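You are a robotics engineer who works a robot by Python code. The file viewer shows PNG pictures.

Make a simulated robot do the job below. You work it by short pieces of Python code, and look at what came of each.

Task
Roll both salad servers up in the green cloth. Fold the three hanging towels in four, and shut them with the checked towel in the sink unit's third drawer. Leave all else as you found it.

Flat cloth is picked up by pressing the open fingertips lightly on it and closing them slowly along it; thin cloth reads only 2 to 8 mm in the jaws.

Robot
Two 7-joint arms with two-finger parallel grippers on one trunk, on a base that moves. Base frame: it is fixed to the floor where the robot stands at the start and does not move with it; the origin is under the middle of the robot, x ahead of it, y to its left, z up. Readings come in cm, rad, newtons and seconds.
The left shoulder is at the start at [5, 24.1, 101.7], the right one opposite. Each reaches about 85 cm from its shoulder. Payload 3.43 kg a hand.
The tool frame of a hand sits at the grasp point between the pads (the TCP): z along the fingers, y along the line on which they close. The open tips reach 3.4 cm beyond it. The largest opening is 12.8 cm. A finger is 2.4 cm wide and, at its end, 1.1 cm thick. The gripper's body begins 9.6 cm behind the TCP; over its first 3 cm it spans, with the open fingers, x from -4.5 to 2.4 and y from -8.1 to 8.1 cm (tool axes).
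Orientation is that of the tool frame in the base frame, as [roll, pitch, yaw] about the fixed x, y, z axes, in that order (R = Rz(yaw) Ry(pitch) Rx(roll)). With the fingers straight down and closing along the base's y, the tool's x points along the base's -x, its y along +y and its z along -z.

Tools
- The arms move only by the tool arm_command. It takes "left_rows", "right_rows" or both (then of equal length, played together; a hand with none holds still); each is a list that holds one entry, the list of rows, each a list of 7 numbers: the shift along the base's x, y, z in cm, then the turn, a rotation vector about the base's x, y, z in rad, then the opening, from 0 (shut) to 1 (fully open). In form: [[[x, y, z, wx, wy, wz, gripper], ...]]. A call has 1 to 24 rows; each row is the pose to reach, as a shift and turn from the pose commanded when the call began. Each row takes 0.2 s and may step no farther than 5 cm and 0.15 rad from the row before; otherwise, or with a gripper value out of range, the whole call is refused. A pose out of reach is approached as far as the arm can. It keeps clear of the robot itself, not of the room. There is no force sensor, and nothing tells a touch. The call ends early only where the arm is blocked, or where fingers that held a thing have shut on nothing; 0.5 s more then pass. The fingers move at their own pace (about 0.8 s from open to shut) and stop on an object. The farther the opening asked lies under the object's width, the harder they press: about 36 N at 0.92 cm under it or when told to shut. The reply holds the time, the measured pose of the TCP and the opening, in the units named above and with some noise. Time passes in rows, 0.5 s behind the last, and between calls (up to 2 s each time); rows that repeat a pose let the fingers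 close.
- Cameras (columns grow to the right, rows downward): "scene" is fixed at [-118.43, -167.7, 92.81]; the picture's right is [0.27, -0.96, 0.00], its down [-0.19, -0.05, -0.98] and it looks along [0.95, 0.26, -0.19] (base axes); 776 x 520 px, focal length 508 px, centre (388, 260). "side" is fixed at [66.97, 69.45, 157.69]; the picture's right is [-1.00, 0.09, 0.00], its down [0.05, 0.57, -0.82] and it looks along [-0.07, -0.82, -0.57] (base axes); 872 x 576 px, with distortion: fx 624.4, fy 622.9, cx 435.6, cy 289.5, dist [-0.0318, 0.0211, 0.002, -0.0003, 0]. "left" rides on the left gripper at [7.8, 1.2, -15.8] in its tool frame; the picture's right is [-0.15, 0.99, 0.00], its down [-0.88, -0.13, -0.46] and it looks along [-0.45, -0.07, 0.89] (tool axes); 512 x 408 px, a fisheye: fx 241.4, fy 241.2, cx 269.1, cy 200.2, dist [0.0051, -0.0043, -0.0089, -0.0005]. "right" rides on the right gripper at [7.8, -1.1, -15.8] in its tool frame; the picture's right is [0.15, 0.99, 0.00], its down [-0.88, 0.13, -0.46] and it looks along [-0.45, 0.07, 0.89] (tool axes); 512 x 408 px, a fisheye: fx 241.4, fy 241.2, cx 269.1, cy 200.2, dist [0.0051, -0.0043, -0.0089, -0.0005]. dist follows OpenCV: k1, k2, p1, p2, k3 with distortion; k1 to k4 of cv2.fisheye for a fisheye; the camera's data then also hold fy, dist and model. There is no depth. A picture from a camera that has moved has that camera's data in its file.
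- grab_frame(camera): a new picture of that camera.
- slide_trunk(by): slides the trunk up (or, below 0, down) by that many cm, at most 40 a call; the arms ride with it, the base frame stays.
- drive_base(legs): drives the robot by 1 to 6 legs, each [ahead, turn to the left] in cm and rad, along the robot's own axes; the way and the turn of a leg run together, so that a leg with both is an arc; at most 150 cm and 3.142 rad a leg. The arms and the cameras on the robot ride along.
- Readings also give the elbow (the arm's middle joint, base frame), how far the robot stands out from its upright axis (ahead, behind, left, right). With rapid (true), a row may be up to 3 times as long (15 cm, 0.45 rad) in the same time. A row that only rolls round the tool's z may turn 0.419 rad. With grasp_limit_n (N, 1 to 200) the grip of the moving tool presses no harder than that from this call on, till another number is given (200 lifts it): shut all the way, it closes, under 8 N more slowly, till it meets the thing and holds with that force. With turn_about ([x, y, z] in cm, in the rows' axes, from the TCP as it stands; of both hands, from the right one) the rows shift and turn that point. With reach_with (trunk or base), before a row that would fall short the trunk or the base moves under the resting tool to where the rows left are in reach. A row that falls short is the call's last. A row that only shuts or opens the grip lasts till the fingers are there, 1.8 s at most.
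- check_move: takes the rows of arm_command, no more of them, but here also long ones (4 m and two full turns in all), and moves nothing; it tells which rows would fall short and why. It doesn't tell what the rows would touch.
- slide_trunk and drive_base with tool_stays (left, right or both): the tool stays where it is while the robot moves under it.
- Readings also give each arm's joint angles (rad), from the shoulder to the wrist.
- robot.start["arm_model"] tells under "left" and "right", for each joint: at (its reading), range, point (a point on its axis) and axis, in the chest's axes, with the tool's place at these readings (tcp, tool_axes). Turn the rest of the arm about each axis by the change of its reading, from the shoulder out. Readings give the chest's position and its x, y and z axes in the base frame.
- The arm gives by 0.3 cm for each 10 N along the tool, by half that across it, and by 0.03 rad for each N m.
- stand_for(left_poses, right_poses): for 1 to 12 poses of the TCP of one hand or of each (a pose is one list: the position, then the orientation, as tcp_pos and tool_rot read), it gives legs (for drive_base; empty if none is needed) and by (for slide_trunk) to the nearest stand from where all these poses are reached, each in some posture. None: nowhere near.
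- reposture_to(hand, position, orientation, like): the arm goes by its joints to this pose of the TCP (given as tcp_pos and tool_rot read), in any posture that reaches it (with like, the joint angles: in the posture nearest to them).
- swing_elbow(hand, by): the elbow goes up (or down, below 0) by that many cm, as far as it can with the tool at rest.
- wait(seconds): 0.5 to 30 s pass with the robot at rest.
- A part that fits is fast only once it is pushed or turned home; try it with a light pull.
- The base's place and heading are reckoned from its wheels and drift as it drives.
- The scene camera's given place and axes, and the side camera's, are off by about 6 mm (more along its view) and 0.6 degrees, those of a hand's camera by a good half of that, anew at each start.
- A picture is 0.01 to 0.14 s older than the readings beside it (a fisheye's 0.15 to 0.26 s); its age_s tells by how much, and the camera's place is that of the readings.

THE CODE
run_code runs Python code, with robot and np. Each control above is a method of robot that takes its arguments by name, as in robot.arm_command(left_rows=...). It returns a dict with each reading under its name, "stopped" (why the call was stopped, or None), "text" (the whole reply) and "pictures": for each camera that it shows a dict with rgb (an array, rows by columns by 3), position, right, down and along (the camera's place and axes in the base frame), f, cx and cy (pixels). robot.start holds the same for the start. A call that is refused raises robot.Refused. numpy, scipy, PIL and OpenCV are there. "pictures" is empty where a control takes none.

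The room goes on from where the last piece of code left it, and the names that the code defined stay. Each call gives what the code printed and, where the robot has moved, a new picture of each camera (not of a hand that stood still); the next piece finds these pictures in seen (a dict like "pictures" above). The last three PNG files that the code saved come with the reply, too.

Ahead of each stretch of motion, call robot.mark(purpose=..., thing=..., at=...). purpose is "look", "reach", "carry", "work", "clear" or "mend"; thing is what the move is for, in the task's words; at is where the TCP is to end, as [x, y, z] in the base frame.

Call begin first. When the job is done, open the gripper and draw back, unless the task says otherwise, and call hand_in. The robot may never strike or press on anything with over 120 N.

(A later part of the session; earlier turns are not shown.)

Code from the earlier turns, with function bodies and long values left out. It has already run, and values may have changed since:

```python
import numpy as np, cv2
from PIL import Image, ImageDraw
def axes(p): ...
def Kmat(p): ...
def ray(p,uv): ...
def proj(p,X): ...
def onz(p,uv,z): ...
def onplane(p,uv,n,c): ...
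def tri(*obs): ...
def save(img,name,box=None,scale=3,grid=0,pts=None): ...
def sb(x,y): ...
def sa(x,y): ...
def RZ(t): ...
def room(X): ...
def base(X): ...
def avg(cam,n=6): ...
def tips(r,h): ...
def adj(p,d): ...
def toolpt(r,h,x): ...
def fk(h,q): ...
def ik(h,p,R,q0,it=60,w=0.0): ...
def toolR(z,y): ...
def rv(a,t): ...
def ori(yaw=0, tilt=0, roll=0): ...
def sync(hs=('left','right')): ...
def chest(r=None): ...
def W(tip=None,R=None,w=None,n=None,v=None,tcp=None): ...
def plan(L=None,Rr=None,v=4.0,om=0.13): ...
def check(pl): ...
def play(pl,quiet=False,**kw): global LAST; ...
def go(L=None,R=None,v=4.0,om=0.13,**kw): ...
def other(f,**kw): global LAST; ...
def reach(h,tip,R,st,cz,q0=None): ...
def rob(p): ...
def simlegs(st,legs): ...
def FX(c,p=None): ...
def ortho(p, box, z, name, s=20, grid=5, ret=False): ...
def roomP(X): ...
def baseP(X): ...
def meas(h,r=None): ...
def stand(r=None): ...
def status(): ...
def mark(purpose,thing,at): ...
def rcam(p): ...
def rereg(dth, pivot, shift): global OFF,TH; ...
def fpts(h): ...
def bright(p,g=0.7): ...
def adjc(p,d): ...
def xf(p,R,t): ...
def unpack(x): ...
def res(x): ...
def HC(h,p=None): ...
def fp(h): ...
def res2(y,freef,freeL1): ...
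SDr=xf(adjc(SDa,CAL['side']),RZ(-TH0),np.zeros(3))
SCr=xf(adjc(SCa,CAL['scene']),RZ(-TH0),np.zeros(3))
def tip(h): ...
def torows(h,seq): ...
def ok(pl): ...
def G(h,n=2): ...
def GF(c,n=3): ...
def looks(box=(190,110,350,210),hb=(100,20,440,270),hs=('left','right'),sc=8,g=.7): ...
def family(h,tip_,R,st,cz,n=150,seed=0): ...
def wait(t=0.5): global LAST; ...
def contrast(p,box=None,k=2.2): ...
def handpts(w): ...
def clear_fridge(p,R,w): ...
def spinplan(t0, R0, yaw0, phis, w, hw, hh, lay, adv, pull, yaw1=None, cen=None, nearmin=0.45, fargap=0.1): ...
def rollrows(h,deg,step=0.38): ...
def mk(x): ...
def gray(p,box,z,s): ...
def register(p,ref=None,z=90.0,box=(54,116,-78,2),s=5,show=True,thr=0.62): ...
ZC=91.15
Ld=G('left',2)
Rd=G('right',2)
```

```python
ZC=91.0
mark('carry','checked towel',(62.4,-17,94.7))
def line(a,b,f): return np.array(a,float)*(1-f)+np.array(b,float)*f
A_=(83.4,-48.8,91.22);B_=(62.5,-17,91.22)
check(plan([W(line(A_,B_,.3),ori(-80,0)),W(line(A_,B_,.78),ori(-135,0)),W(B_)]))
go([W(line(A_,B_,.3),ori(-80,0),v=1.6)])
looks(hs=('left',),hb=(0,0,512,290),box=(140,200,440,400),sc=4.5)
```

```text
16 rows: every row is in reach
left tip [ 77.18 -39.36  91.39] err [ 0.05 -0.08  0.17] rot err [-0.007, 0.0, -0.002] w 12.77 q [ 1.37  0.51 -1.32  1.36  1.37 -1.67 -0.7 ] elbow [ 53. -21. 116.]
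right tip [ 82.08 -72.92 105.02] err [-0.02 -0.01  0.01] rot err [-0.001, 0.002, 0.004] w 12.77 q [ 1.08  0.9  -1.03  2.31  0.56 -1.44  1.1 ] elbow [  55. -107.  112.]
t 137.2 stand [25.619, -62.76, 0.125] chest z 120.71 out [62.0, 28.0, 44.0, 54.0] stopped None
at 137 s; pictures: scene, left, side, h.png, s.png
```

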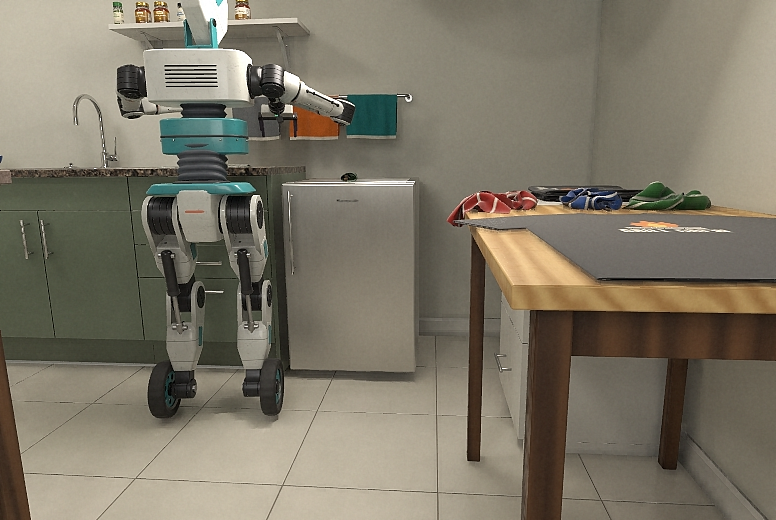

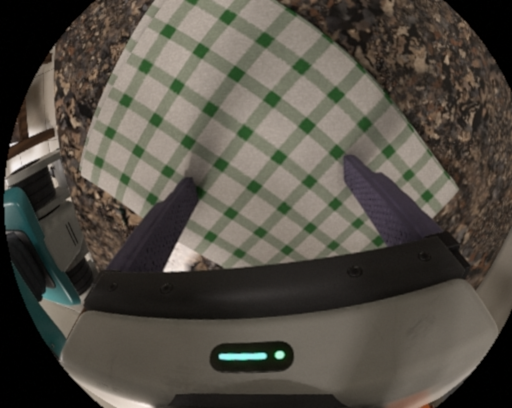

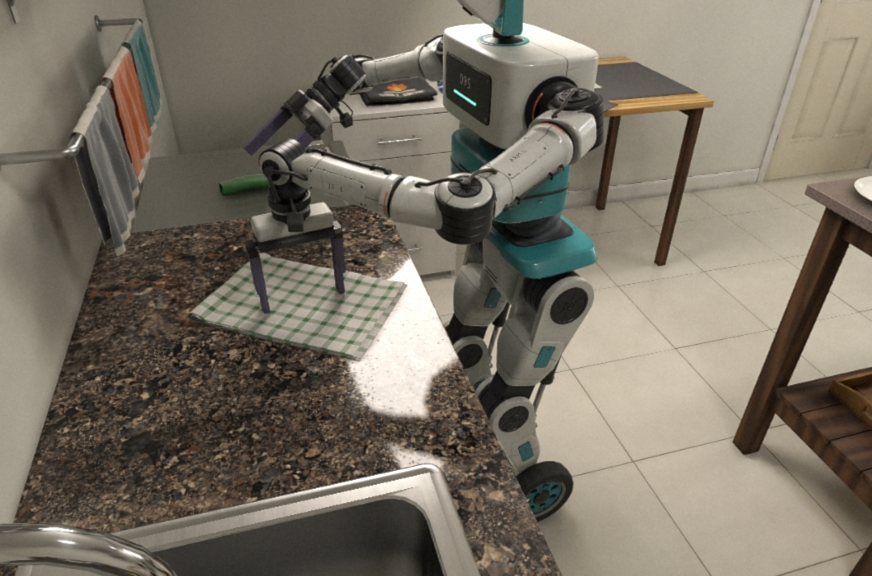

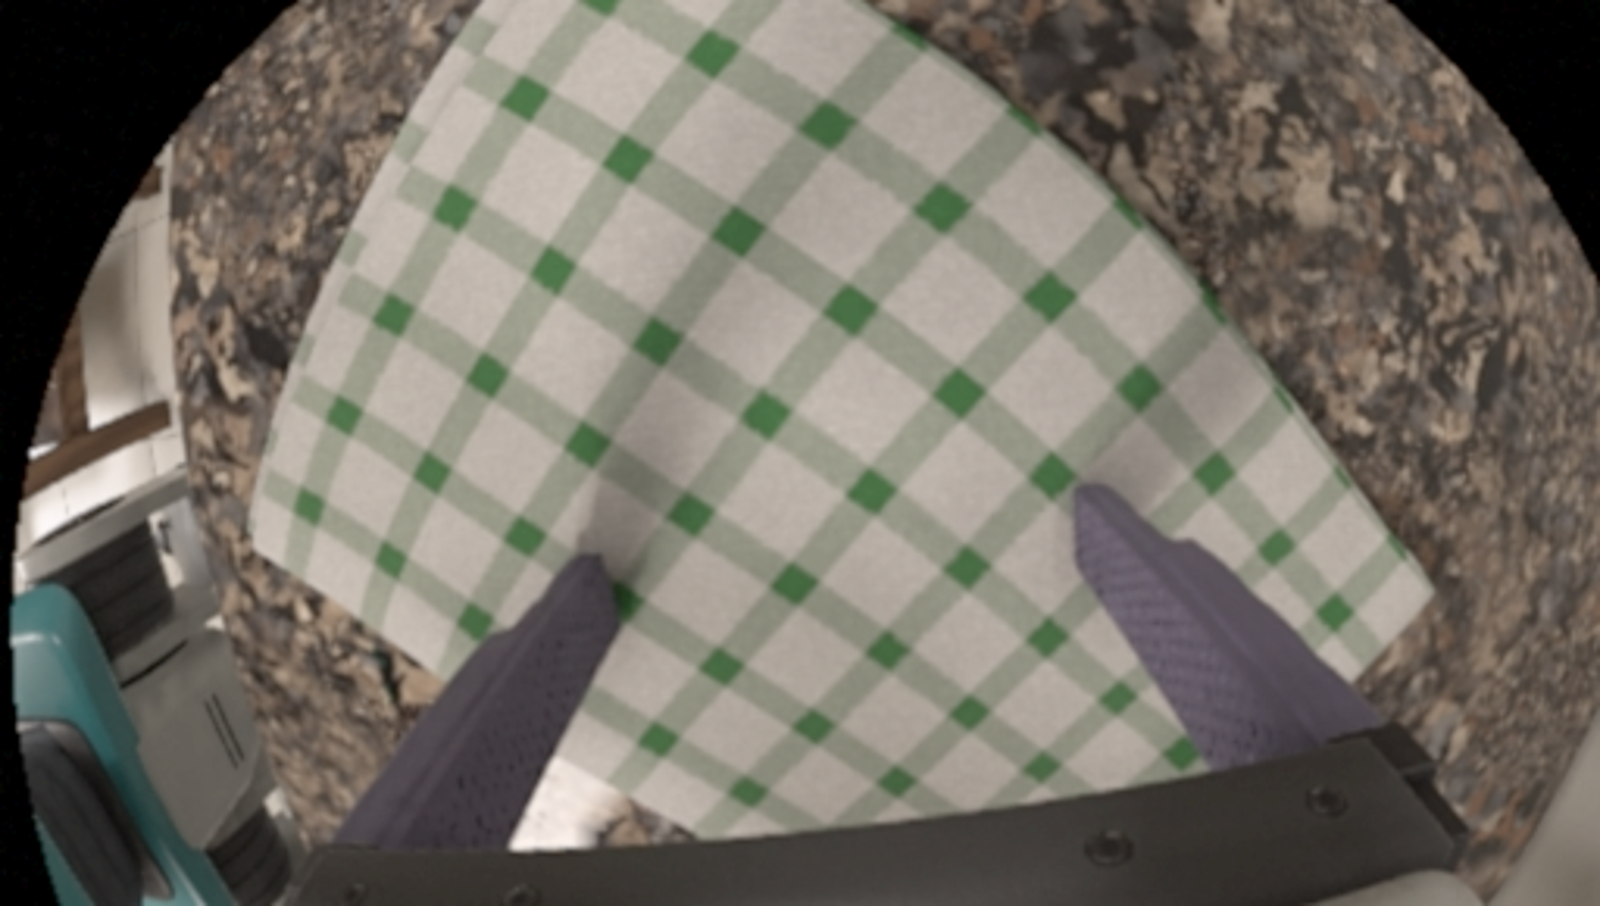

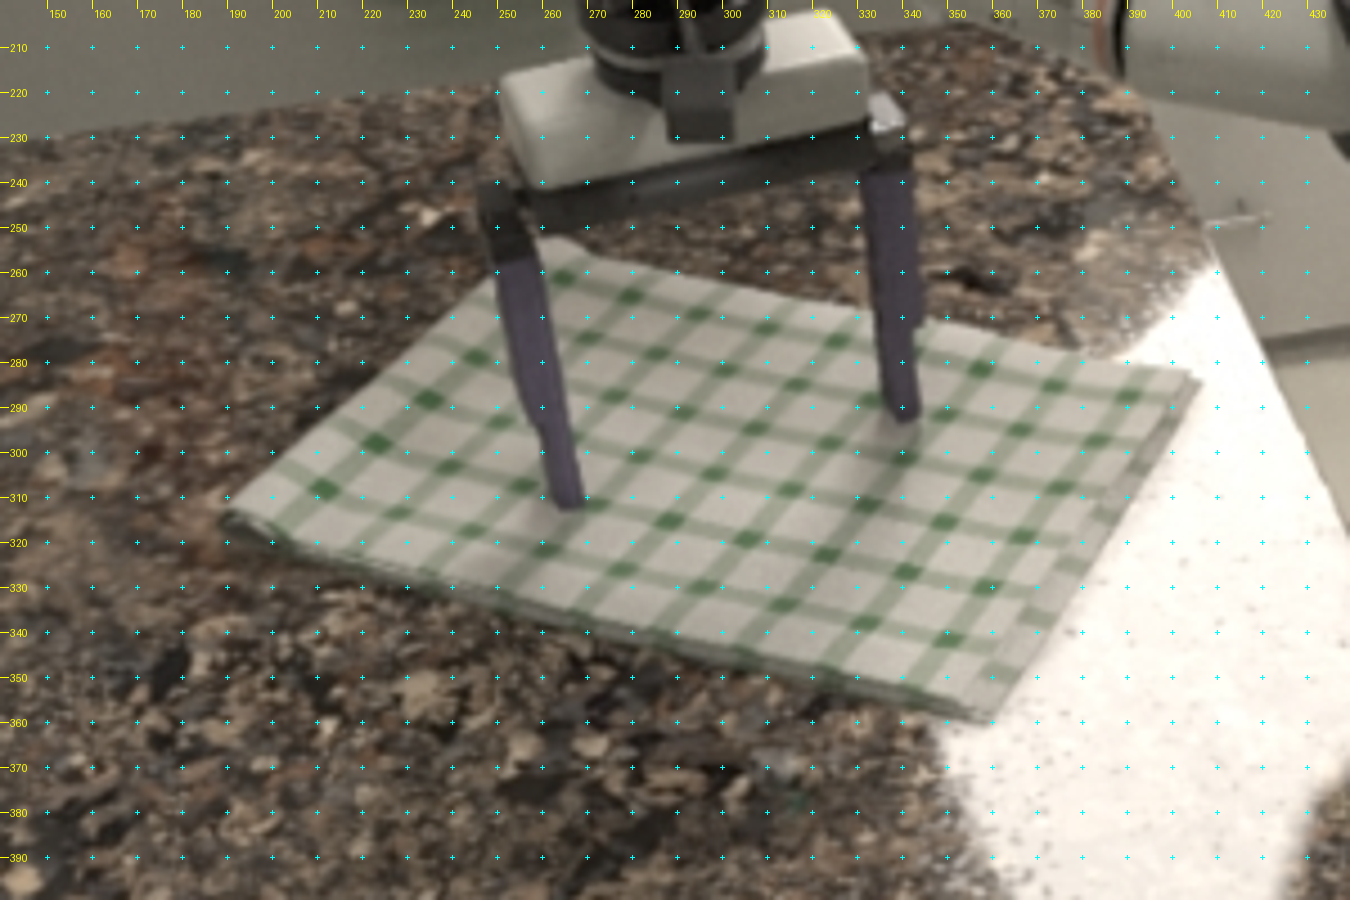

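```python
B_=(62.2,-17,91.24)
go([W(line(A_,B_,.78),ori(-135,0),v=1.8),W(B_,v=1.6),W((62.2,-17,95),v=2),W(n=1)])
Le=G('left',2); ortho(Le,(44,84,-42,6),91.5,'a.png',20); ortho(GF('side'),(44,84,-42,6),91.5,'b.png',20)
Rd=G('right',4); Sd=GF('side',6)
save(bright(Sd,.7),'c.png',(60,60,180,270),6,10)
```

```text
left tip [ 62.17 -17.03  95.03] err [-0.04 -0.03  0.03] rot err [-0.001, -0.004, -0.002] w 12.77 q [ 1.32  1.3  -1.23  1.82  1.53 -1.67 -1.98] elbow [ 34.  -8. 119.]
right tip [ 82.1  -72.92 104.95] err [-0.   -0.01 -0.06] rot err [-0.001, 0.002, 0.004] w 12.77 q [ 1.07  0.91 -1.03  2.31  0.56 -1.43  1.1 ] elbow [  55. -107.  112.]
t 141.5 stand [25.619, -62.76, 0.125] chest z 120.83 out [56.0, 28.0, 60.0, 54.0] stopped None
at 142 s; pictures: scene, left, side, a.png, b.png, c.png
```

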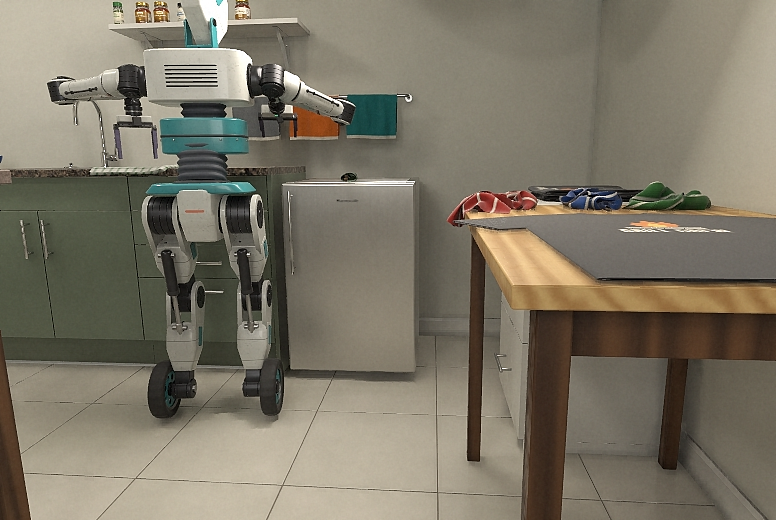

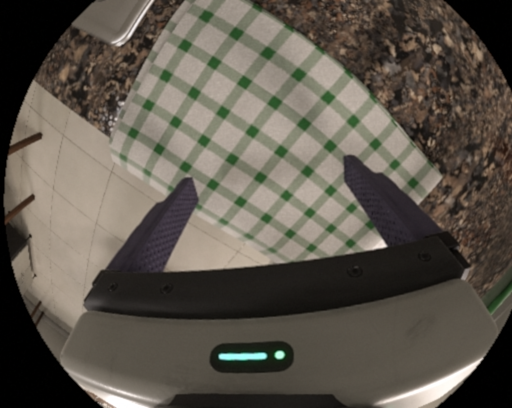

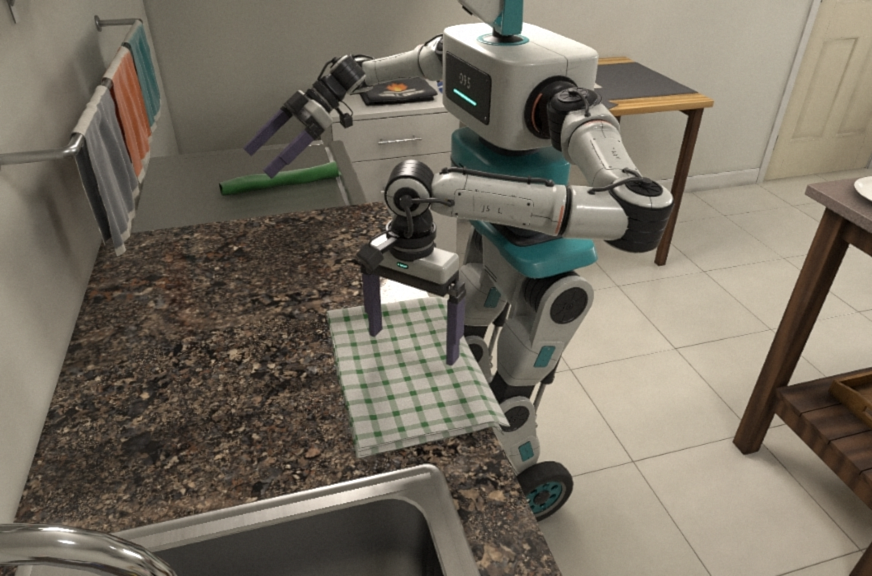

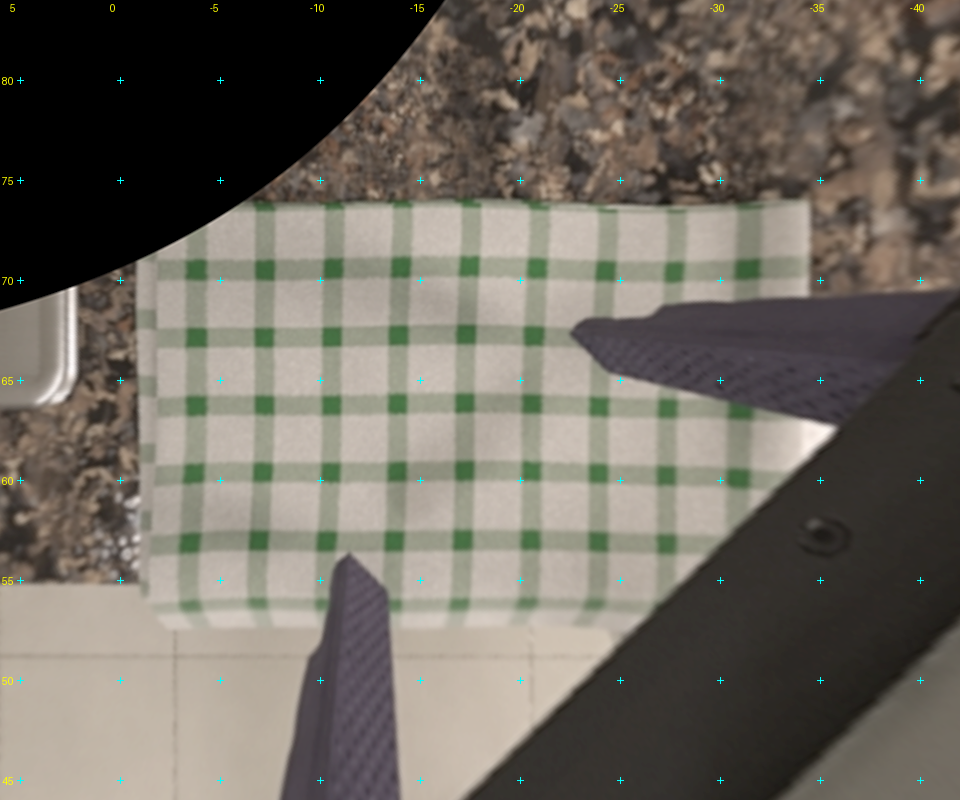

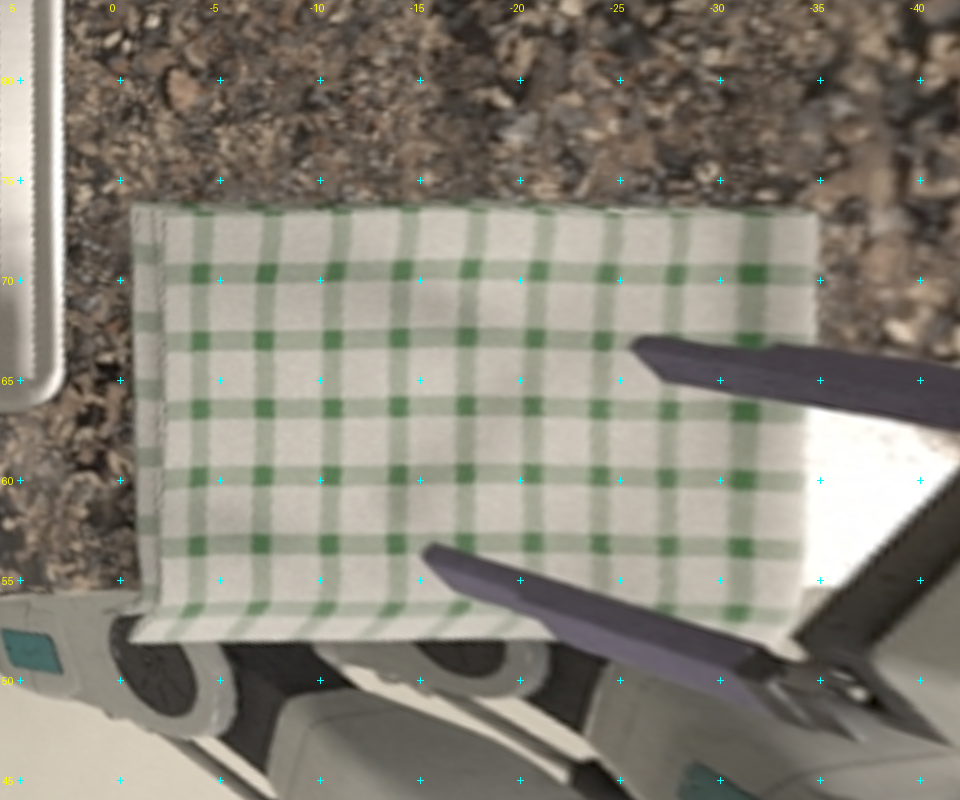

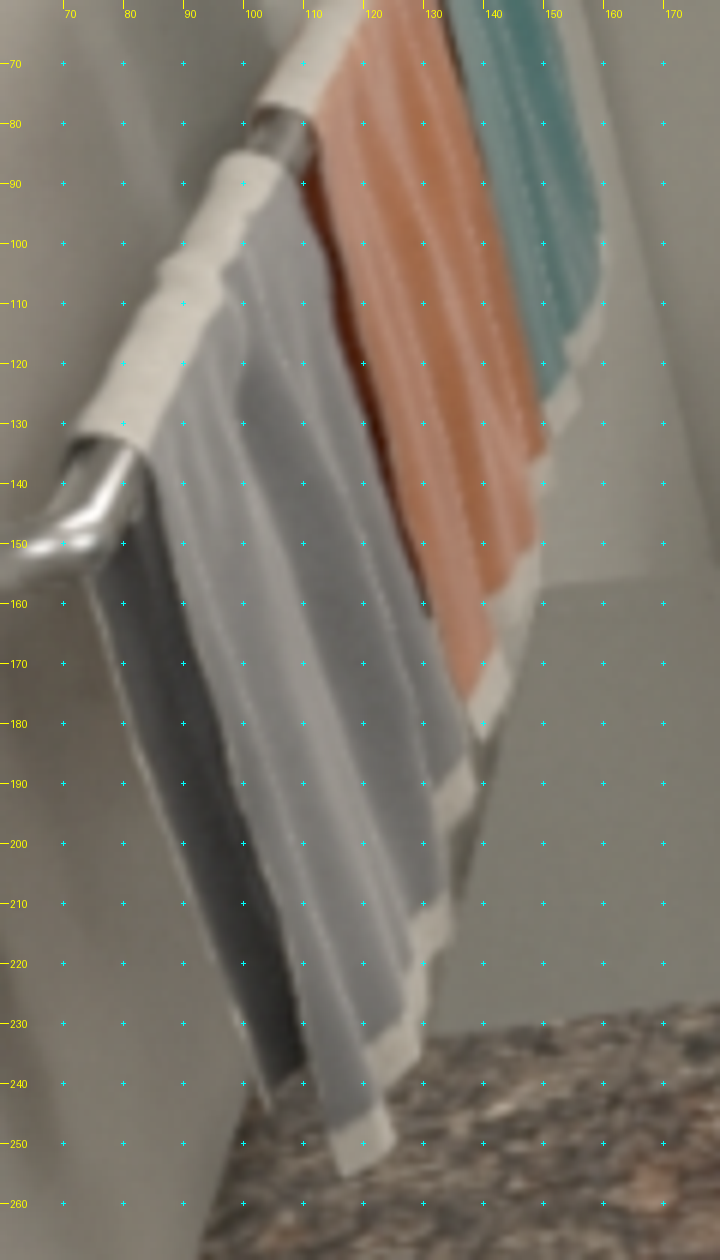

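```python
import inspect
status()
print(stand())
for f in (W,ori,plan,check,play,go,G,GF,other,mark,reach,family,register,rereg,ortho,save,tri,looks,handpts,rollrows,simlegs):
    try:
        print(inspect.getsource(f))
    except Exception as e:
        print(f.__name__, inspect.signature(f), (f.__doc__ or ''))
```

```text
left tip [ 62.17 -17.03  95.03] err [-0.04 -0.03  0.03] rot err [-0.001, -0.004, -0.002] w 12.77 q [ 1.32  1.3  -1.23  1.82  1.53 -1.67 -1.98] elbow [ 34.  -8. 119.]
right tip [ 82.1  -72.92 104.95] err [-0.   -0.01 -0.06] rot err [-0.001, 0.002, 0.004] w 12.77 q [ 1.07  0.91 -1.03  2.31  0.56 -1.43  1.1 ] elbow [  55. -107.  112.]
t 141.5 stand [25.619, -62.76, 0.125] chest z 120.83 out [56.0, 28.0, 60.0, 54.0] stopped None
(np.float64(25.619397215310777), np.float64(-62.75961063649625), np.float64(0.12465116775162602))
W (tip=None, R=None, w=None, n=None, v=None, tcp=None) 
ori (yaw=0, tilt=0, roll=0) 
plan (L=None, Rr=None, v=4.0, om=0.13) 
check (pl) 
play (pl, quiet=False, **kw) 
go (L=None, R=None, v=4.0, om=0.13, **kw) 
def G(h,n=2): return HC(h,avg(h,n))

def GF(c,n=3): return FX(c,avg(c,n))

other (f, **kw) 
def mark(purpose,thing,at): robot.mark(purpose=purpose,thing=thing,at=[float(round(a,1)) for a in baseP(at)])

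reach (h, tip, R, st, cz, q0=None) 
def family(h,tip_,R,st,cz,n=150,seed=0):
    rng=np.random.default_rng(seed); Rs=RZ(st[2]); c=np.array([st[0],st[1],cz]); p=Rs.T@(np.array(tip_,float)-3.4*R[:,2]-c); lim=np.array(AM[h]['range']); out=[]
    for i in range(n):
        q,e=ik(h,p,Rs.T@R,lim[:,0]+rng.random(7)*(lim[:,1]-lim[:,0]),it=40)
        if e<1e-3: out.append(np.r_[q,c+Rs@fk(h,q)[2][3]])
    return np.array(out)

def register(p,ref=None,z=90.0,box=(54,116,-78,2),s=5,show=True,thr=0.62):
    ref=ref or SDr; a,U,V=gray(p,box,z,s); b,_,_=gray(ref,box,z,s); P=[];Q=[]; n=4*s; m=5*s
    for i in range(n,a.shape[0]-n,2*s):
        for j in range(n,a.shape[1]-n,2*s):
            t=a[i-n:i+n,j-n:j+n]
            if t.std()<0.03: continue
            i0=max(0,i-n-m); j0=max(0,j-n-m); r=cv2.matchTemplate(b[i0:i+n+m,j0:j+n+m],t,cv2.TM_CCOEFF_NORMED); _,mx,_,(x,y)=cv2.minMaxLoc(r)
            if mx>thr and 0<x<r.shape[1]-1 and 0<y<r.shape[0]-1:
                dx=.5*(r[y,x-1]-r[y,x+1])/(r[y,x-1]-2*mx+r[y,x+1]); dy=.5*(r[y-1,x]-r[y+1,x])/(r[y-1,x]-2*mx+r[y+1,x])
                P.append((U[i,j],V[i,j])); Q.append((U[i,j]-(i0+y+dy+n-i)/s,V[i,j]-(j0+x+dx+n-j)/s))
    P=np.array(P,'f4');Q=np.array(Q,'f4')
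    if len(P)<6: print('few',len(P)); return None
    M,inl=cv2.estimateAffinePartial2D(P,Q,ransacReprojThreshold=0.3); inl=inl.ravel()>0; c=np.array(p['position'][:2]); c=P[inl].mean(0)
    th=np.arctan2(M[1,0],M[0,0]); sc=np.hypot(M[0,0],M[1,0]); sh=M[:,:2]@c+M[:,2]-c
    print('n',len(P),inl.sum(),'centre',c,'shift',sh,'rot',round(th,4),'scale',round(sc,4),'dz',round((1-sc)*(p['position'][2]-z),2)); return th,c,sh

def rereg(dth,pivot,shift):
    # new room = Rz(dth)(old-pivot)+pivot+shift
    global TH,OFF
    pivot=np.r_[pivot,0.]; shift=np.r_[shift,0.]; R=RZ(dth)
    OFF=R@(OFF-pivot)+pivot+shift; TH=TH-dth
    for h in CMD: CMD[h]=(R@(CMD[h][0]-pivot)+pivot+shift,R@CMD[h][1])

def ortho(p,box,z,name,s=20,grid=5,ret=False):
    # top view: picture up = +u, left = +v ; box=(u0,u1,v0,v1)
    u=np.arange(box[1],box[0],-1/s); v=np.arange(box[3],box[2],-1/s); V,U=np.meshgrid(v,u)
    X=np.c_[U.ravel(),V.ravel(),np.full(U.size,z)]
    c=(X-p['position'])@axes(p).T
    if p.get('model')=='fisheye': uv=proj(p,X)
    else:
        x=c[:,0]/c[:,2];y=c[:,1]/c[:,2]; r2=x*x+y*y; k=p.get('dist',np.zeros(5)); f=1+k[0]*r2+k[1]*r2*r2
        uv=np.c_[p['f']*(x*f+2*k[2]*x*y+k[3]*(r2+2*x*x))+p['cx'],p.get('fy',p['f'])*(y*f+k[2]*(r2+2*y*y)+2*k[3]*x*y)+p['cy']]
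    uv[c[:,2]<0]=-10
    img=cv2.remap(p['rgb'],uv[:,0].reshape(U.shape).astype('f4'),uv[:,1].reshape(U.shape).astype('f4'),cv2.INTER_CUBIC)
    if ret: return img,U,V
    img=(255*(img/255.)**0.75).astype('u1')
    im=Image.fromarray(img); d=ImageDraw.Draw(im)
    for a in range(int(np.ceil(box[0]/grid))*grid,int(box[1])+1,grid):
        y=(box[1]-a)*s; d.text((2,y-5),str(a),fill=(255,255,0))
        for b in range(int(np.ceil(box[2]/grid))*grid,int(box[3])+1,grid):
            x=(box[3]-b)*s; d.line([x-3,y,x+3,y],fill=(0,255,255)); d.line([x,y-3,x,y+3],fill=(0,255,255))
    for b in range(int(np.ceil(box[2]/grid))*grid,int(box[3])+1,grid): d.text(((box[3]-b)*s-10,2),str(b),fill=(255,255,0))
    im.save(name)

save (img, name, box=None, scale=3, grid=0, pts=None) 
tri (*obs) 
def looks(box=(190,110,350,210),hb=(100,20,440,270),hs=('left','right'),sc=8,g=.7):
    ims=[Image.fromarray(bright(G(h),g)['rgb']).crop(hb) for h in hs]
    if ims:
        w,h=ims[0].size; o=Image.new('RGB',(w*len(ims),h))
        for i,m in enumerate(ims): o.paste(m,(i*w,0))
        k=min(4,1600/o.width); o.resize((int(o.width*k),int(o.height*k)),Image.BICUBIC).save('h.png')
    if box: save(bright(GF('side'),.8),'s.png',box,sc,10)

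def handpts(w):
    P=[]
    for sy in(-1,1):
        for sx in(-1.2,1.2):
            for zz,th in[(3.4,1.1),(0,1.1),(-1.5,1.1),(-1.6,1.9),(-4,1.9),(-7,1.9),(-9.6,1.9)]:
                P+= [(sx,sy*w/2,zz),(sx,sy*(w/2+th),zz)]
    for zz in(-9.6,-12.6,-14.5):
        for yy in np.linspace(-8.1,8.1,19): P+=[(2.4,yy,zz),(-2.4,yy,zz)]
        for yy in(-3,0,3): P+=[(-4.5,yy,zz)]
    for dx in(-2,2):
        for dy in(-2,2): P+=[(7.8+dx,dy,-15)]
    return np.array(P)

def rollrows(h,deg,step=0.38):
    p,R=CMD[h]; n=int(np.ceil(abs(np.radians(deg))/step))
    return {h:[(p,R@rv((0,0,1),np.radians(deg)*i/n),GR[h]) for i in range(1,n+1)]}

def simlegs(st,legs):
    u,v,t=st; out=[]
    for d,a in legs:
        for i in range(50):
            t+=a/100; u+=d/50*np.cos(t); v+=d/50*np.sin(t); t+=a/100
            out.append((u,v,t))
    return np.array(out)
at 142 s; pictures: none, as the robot has not moved
```

```python
sd=GF('side',4); sc_=GF('scene',4); l=G('left',3); r=G('right',3)
Image.fromarray(bright(sd,.8)['rgb']).resize((1744,1152),Image.BICUBIC).save('a.png')
Image.fromarray(bright(sc_,.8)['rgb']).resize((1552,1040),Image.BICUBIC).save('b.png')
o=Image.new('RGB',(1024,408)); o.paste(Image.fromarray(bright(l,.7)['rgb']),(0,0)); o.paste(Image.fromarray(bright(r,.7)['rgb']),(512,0)); o.resize((2048,816),Image.BICUBIC).save('c.png')
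print(sd['position'],sc_['position'])
```

```text
[ 79.06  56.2  158.07] [-148.14 -141.98   93.  ]
at 142 s; pictures: a.png, b.png
```

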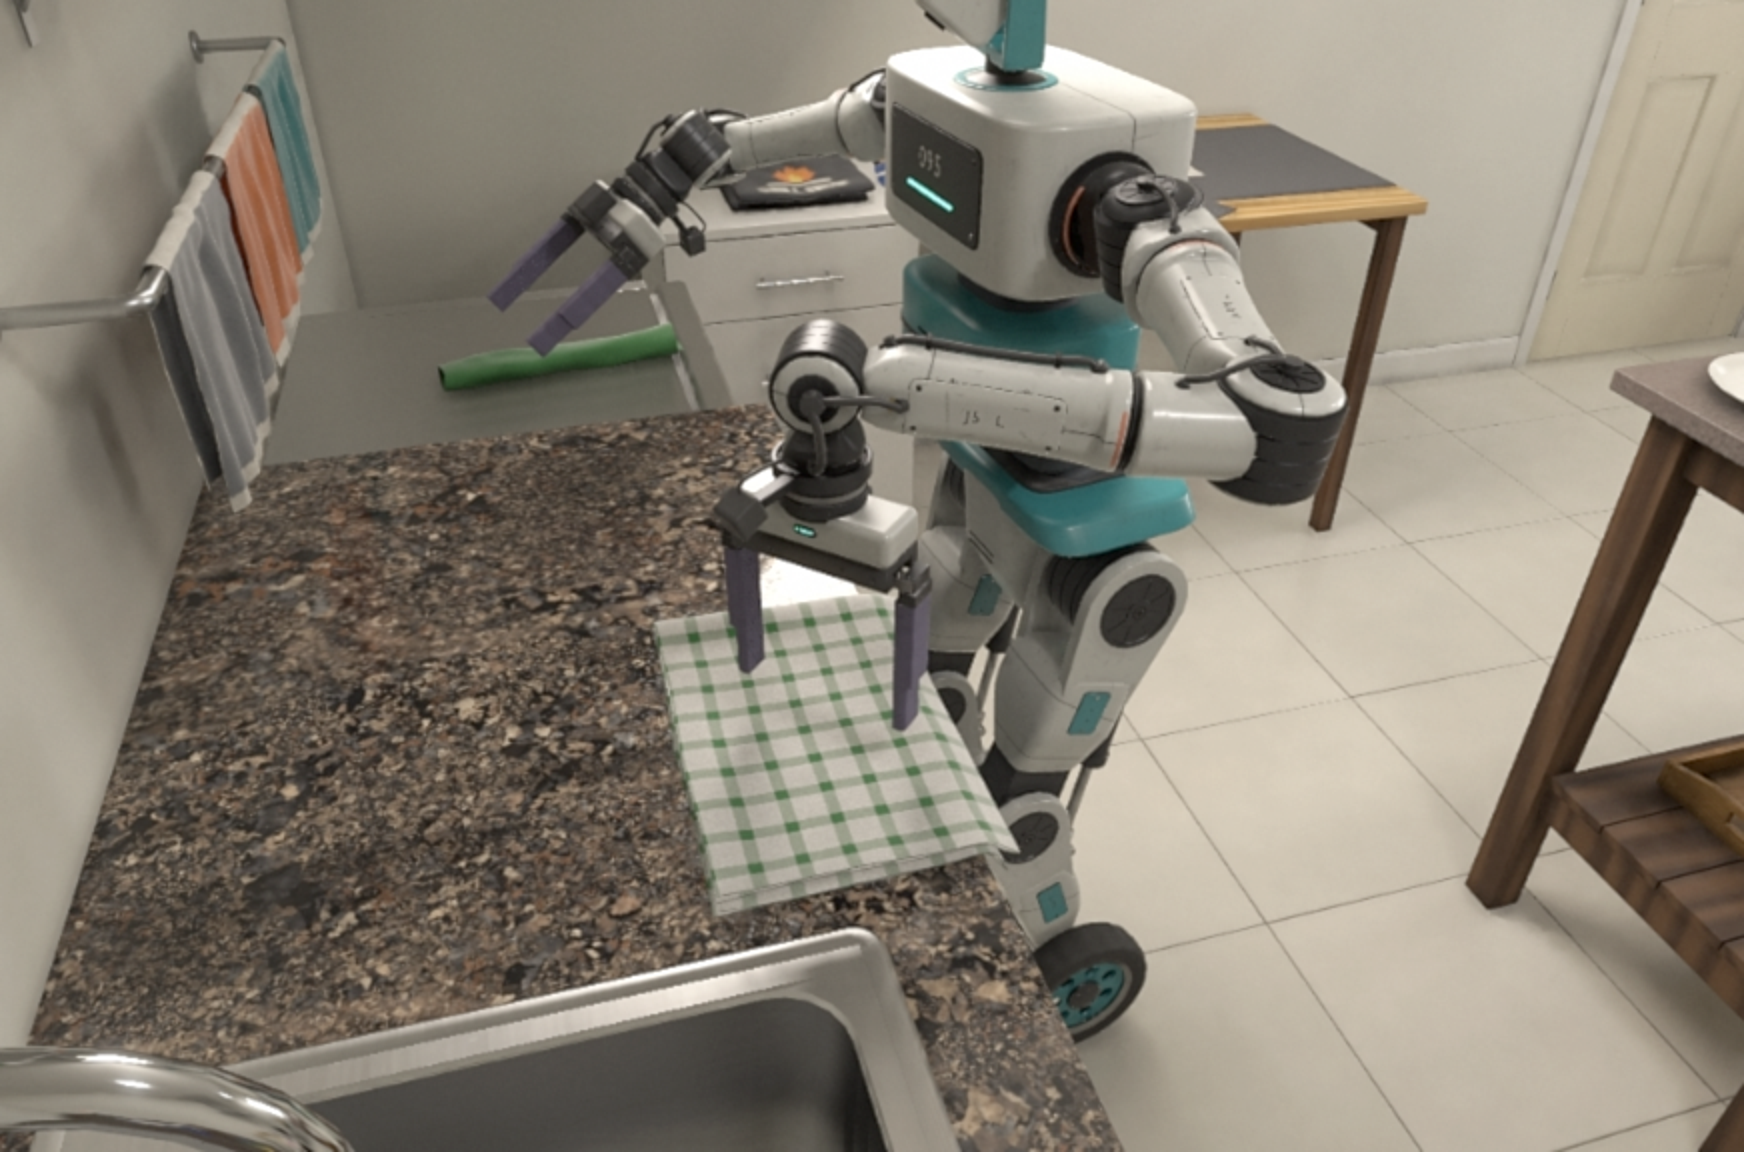

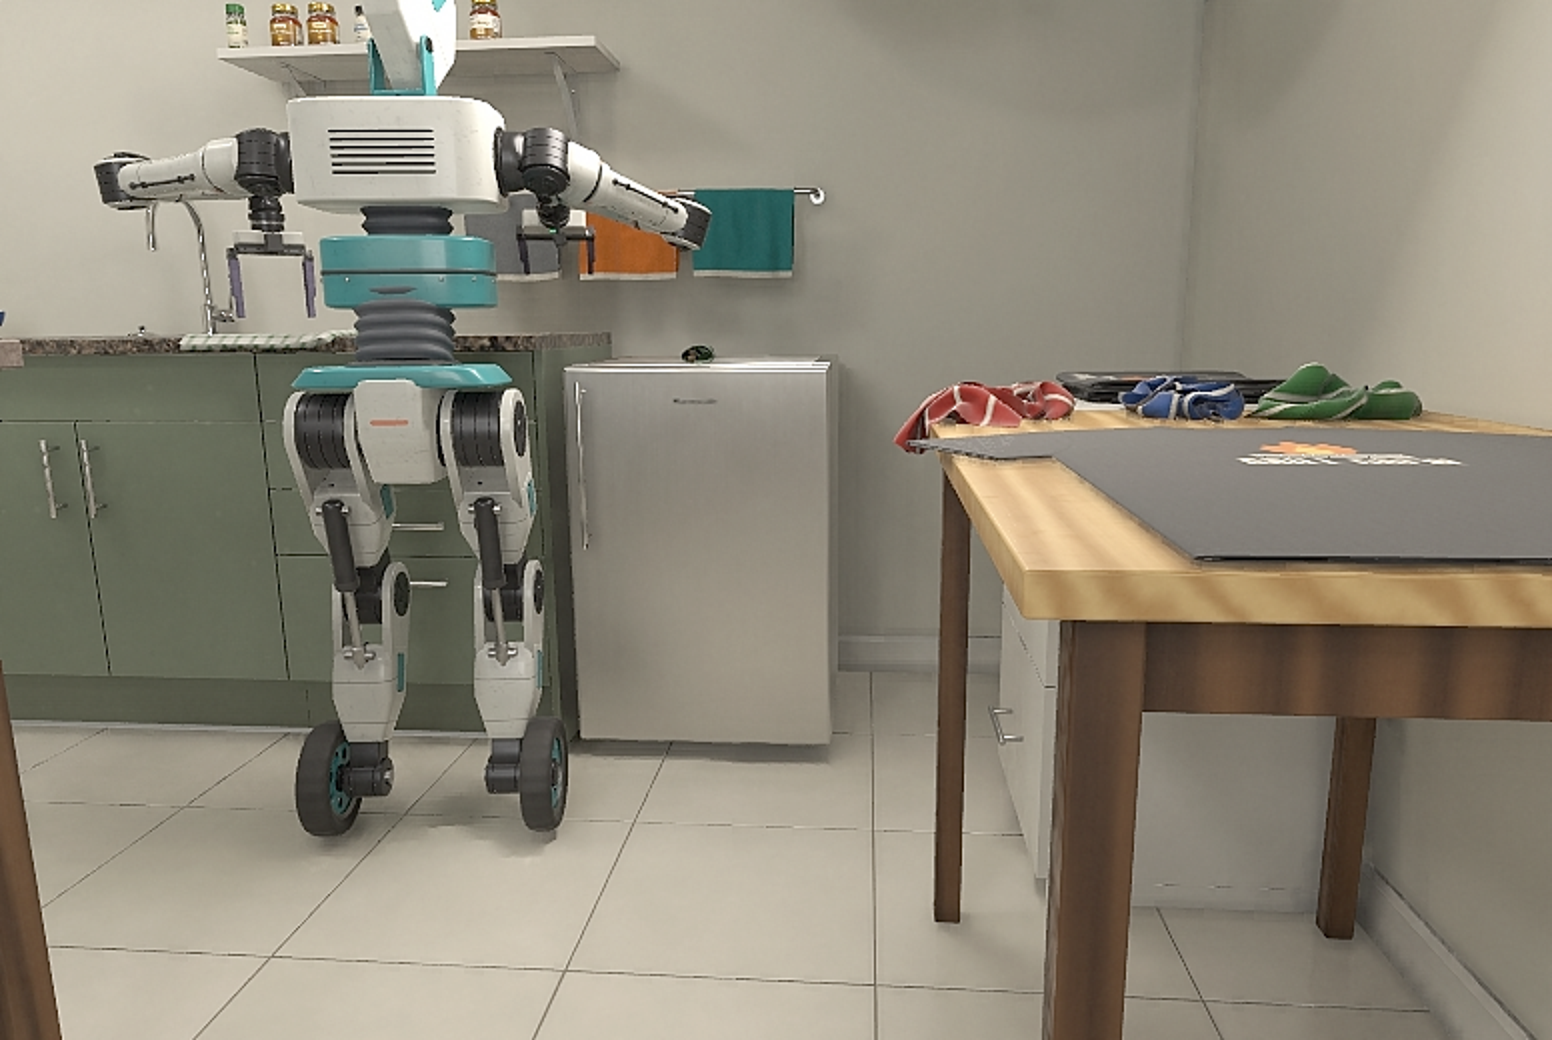

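```python
save(bright(sc_,.8),'a.png',(90,0,430,160),5,10)
save(bright(sd,.8),'b.png',(60,10,200,270),5,10)
o.resize((1536,612),Image.BICUBIC).save('c.png')
for uv in [(310,35),(298,18),(109,25),(283,62)]:
    print(uv, onplane(sc_,uv,(1,0,0),116.4))
```

```text
(310, 35) [116.4  -80.85 154.66]
(298, 18) [116.4  -75.13 162.71]
(109, 25) [116.4   23.4  162.42]
(283, 62) [116.4  -66.54 142.32]
at 142 s; pictures: a.png, b.png, c.png
```

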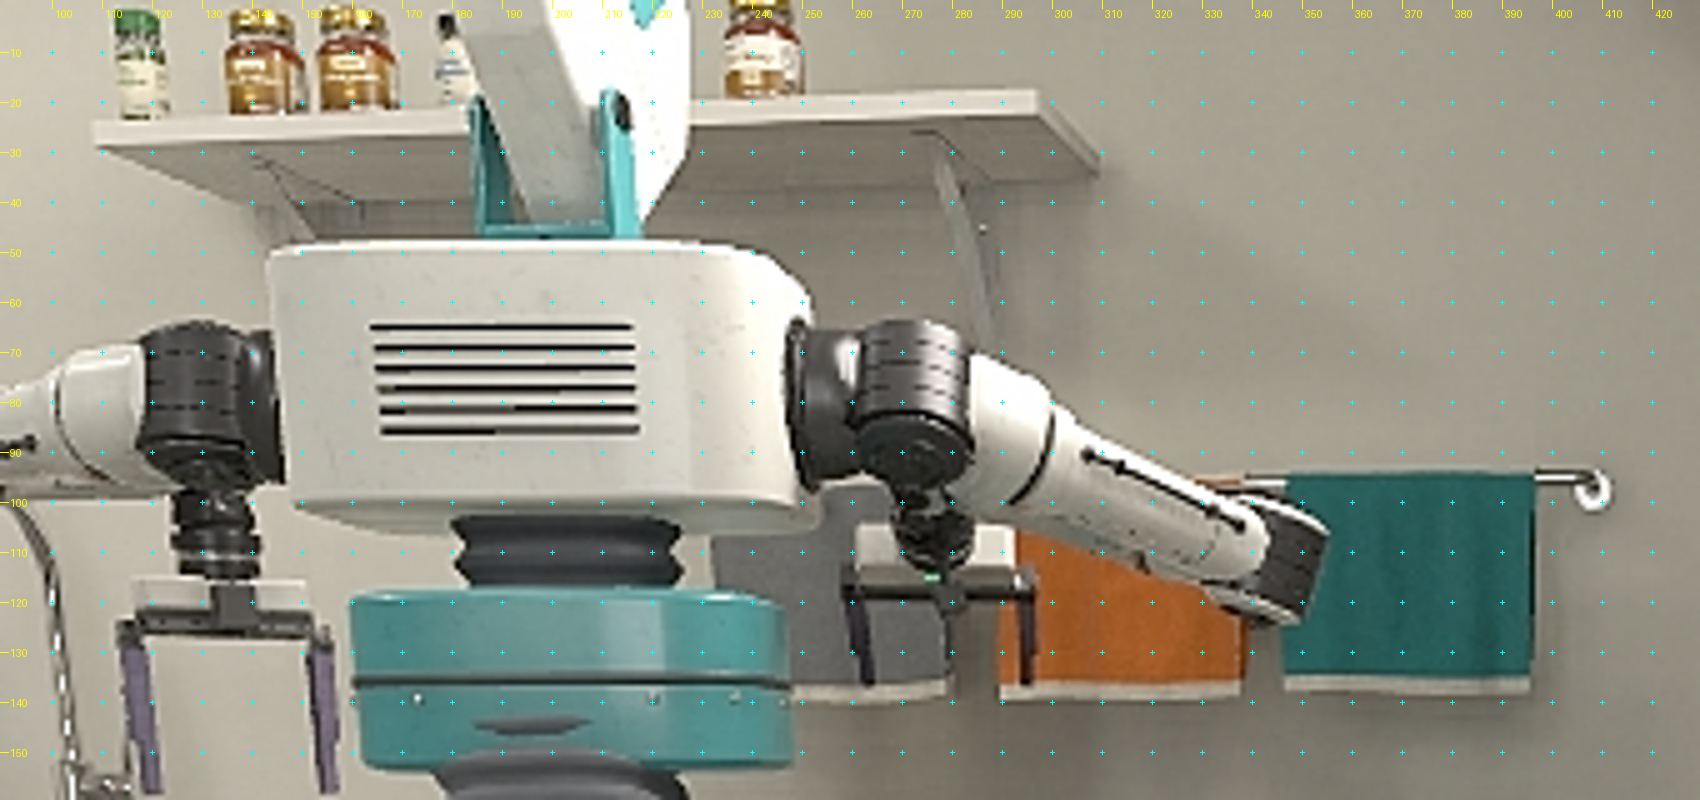

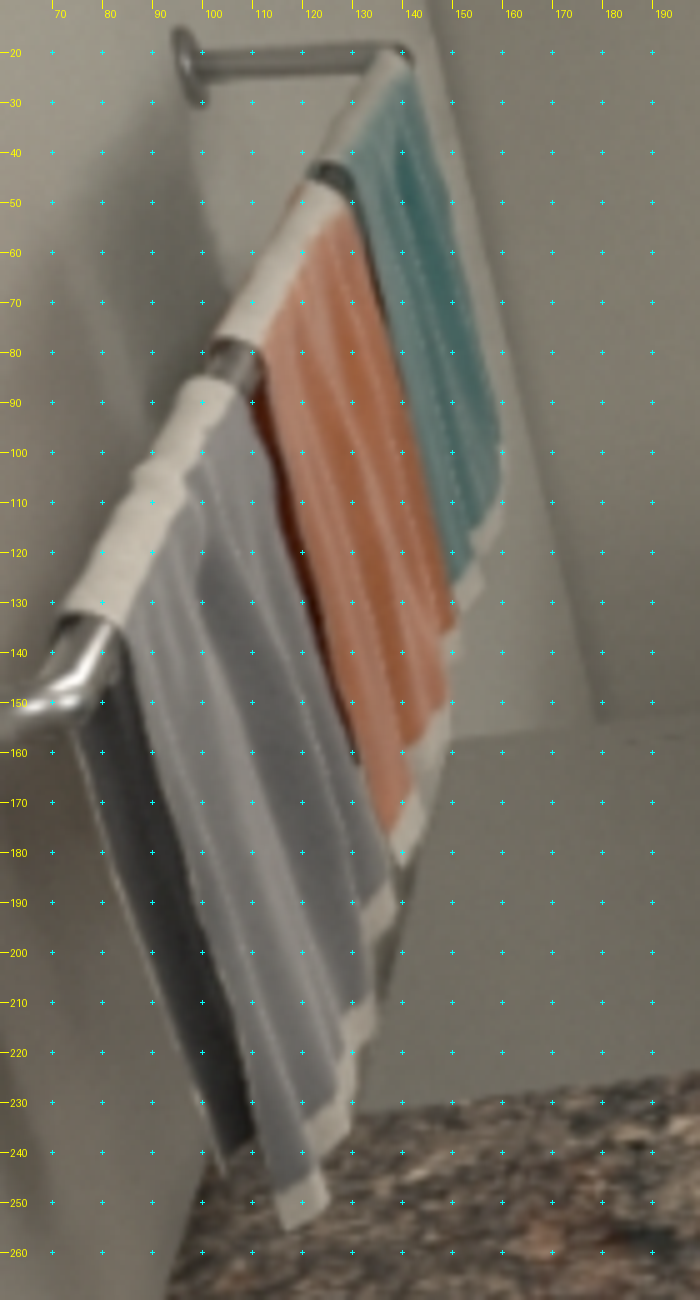

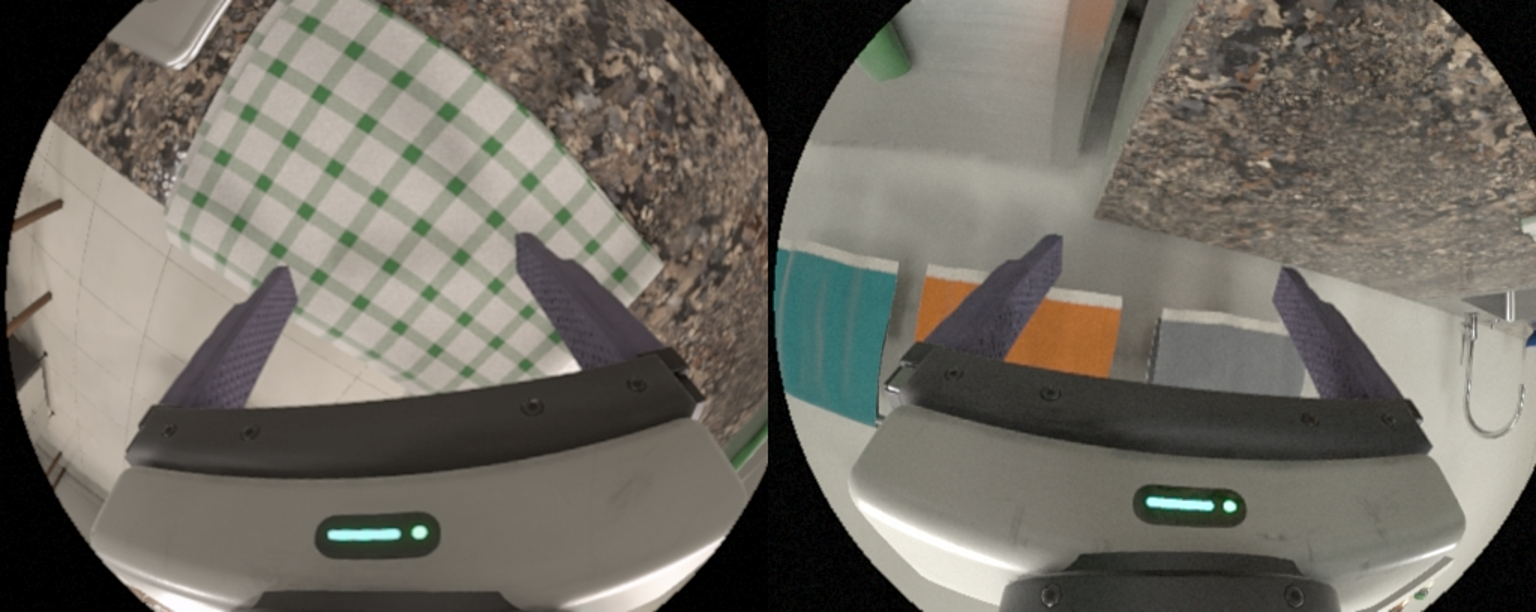

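```python
r=G('right',5)
save(bright(r,.8),'a.png',(240,190,380,270),10,10)
save(bright(r,.8),'b.png',(0,150,250,290),6,10)
print(onplane(sc_,(297,18),(0,1,0),-80.85), onplane(sc_,(297,22),(0,1,0),-80.85))
print(r['position'])
```

```text
[ 91.96 -80.85 156.28] [ 91.67 -80.85 154.54]
[ 62.61 -79.23 109.79]
at 142 s; pictures: a.png, b.png
```

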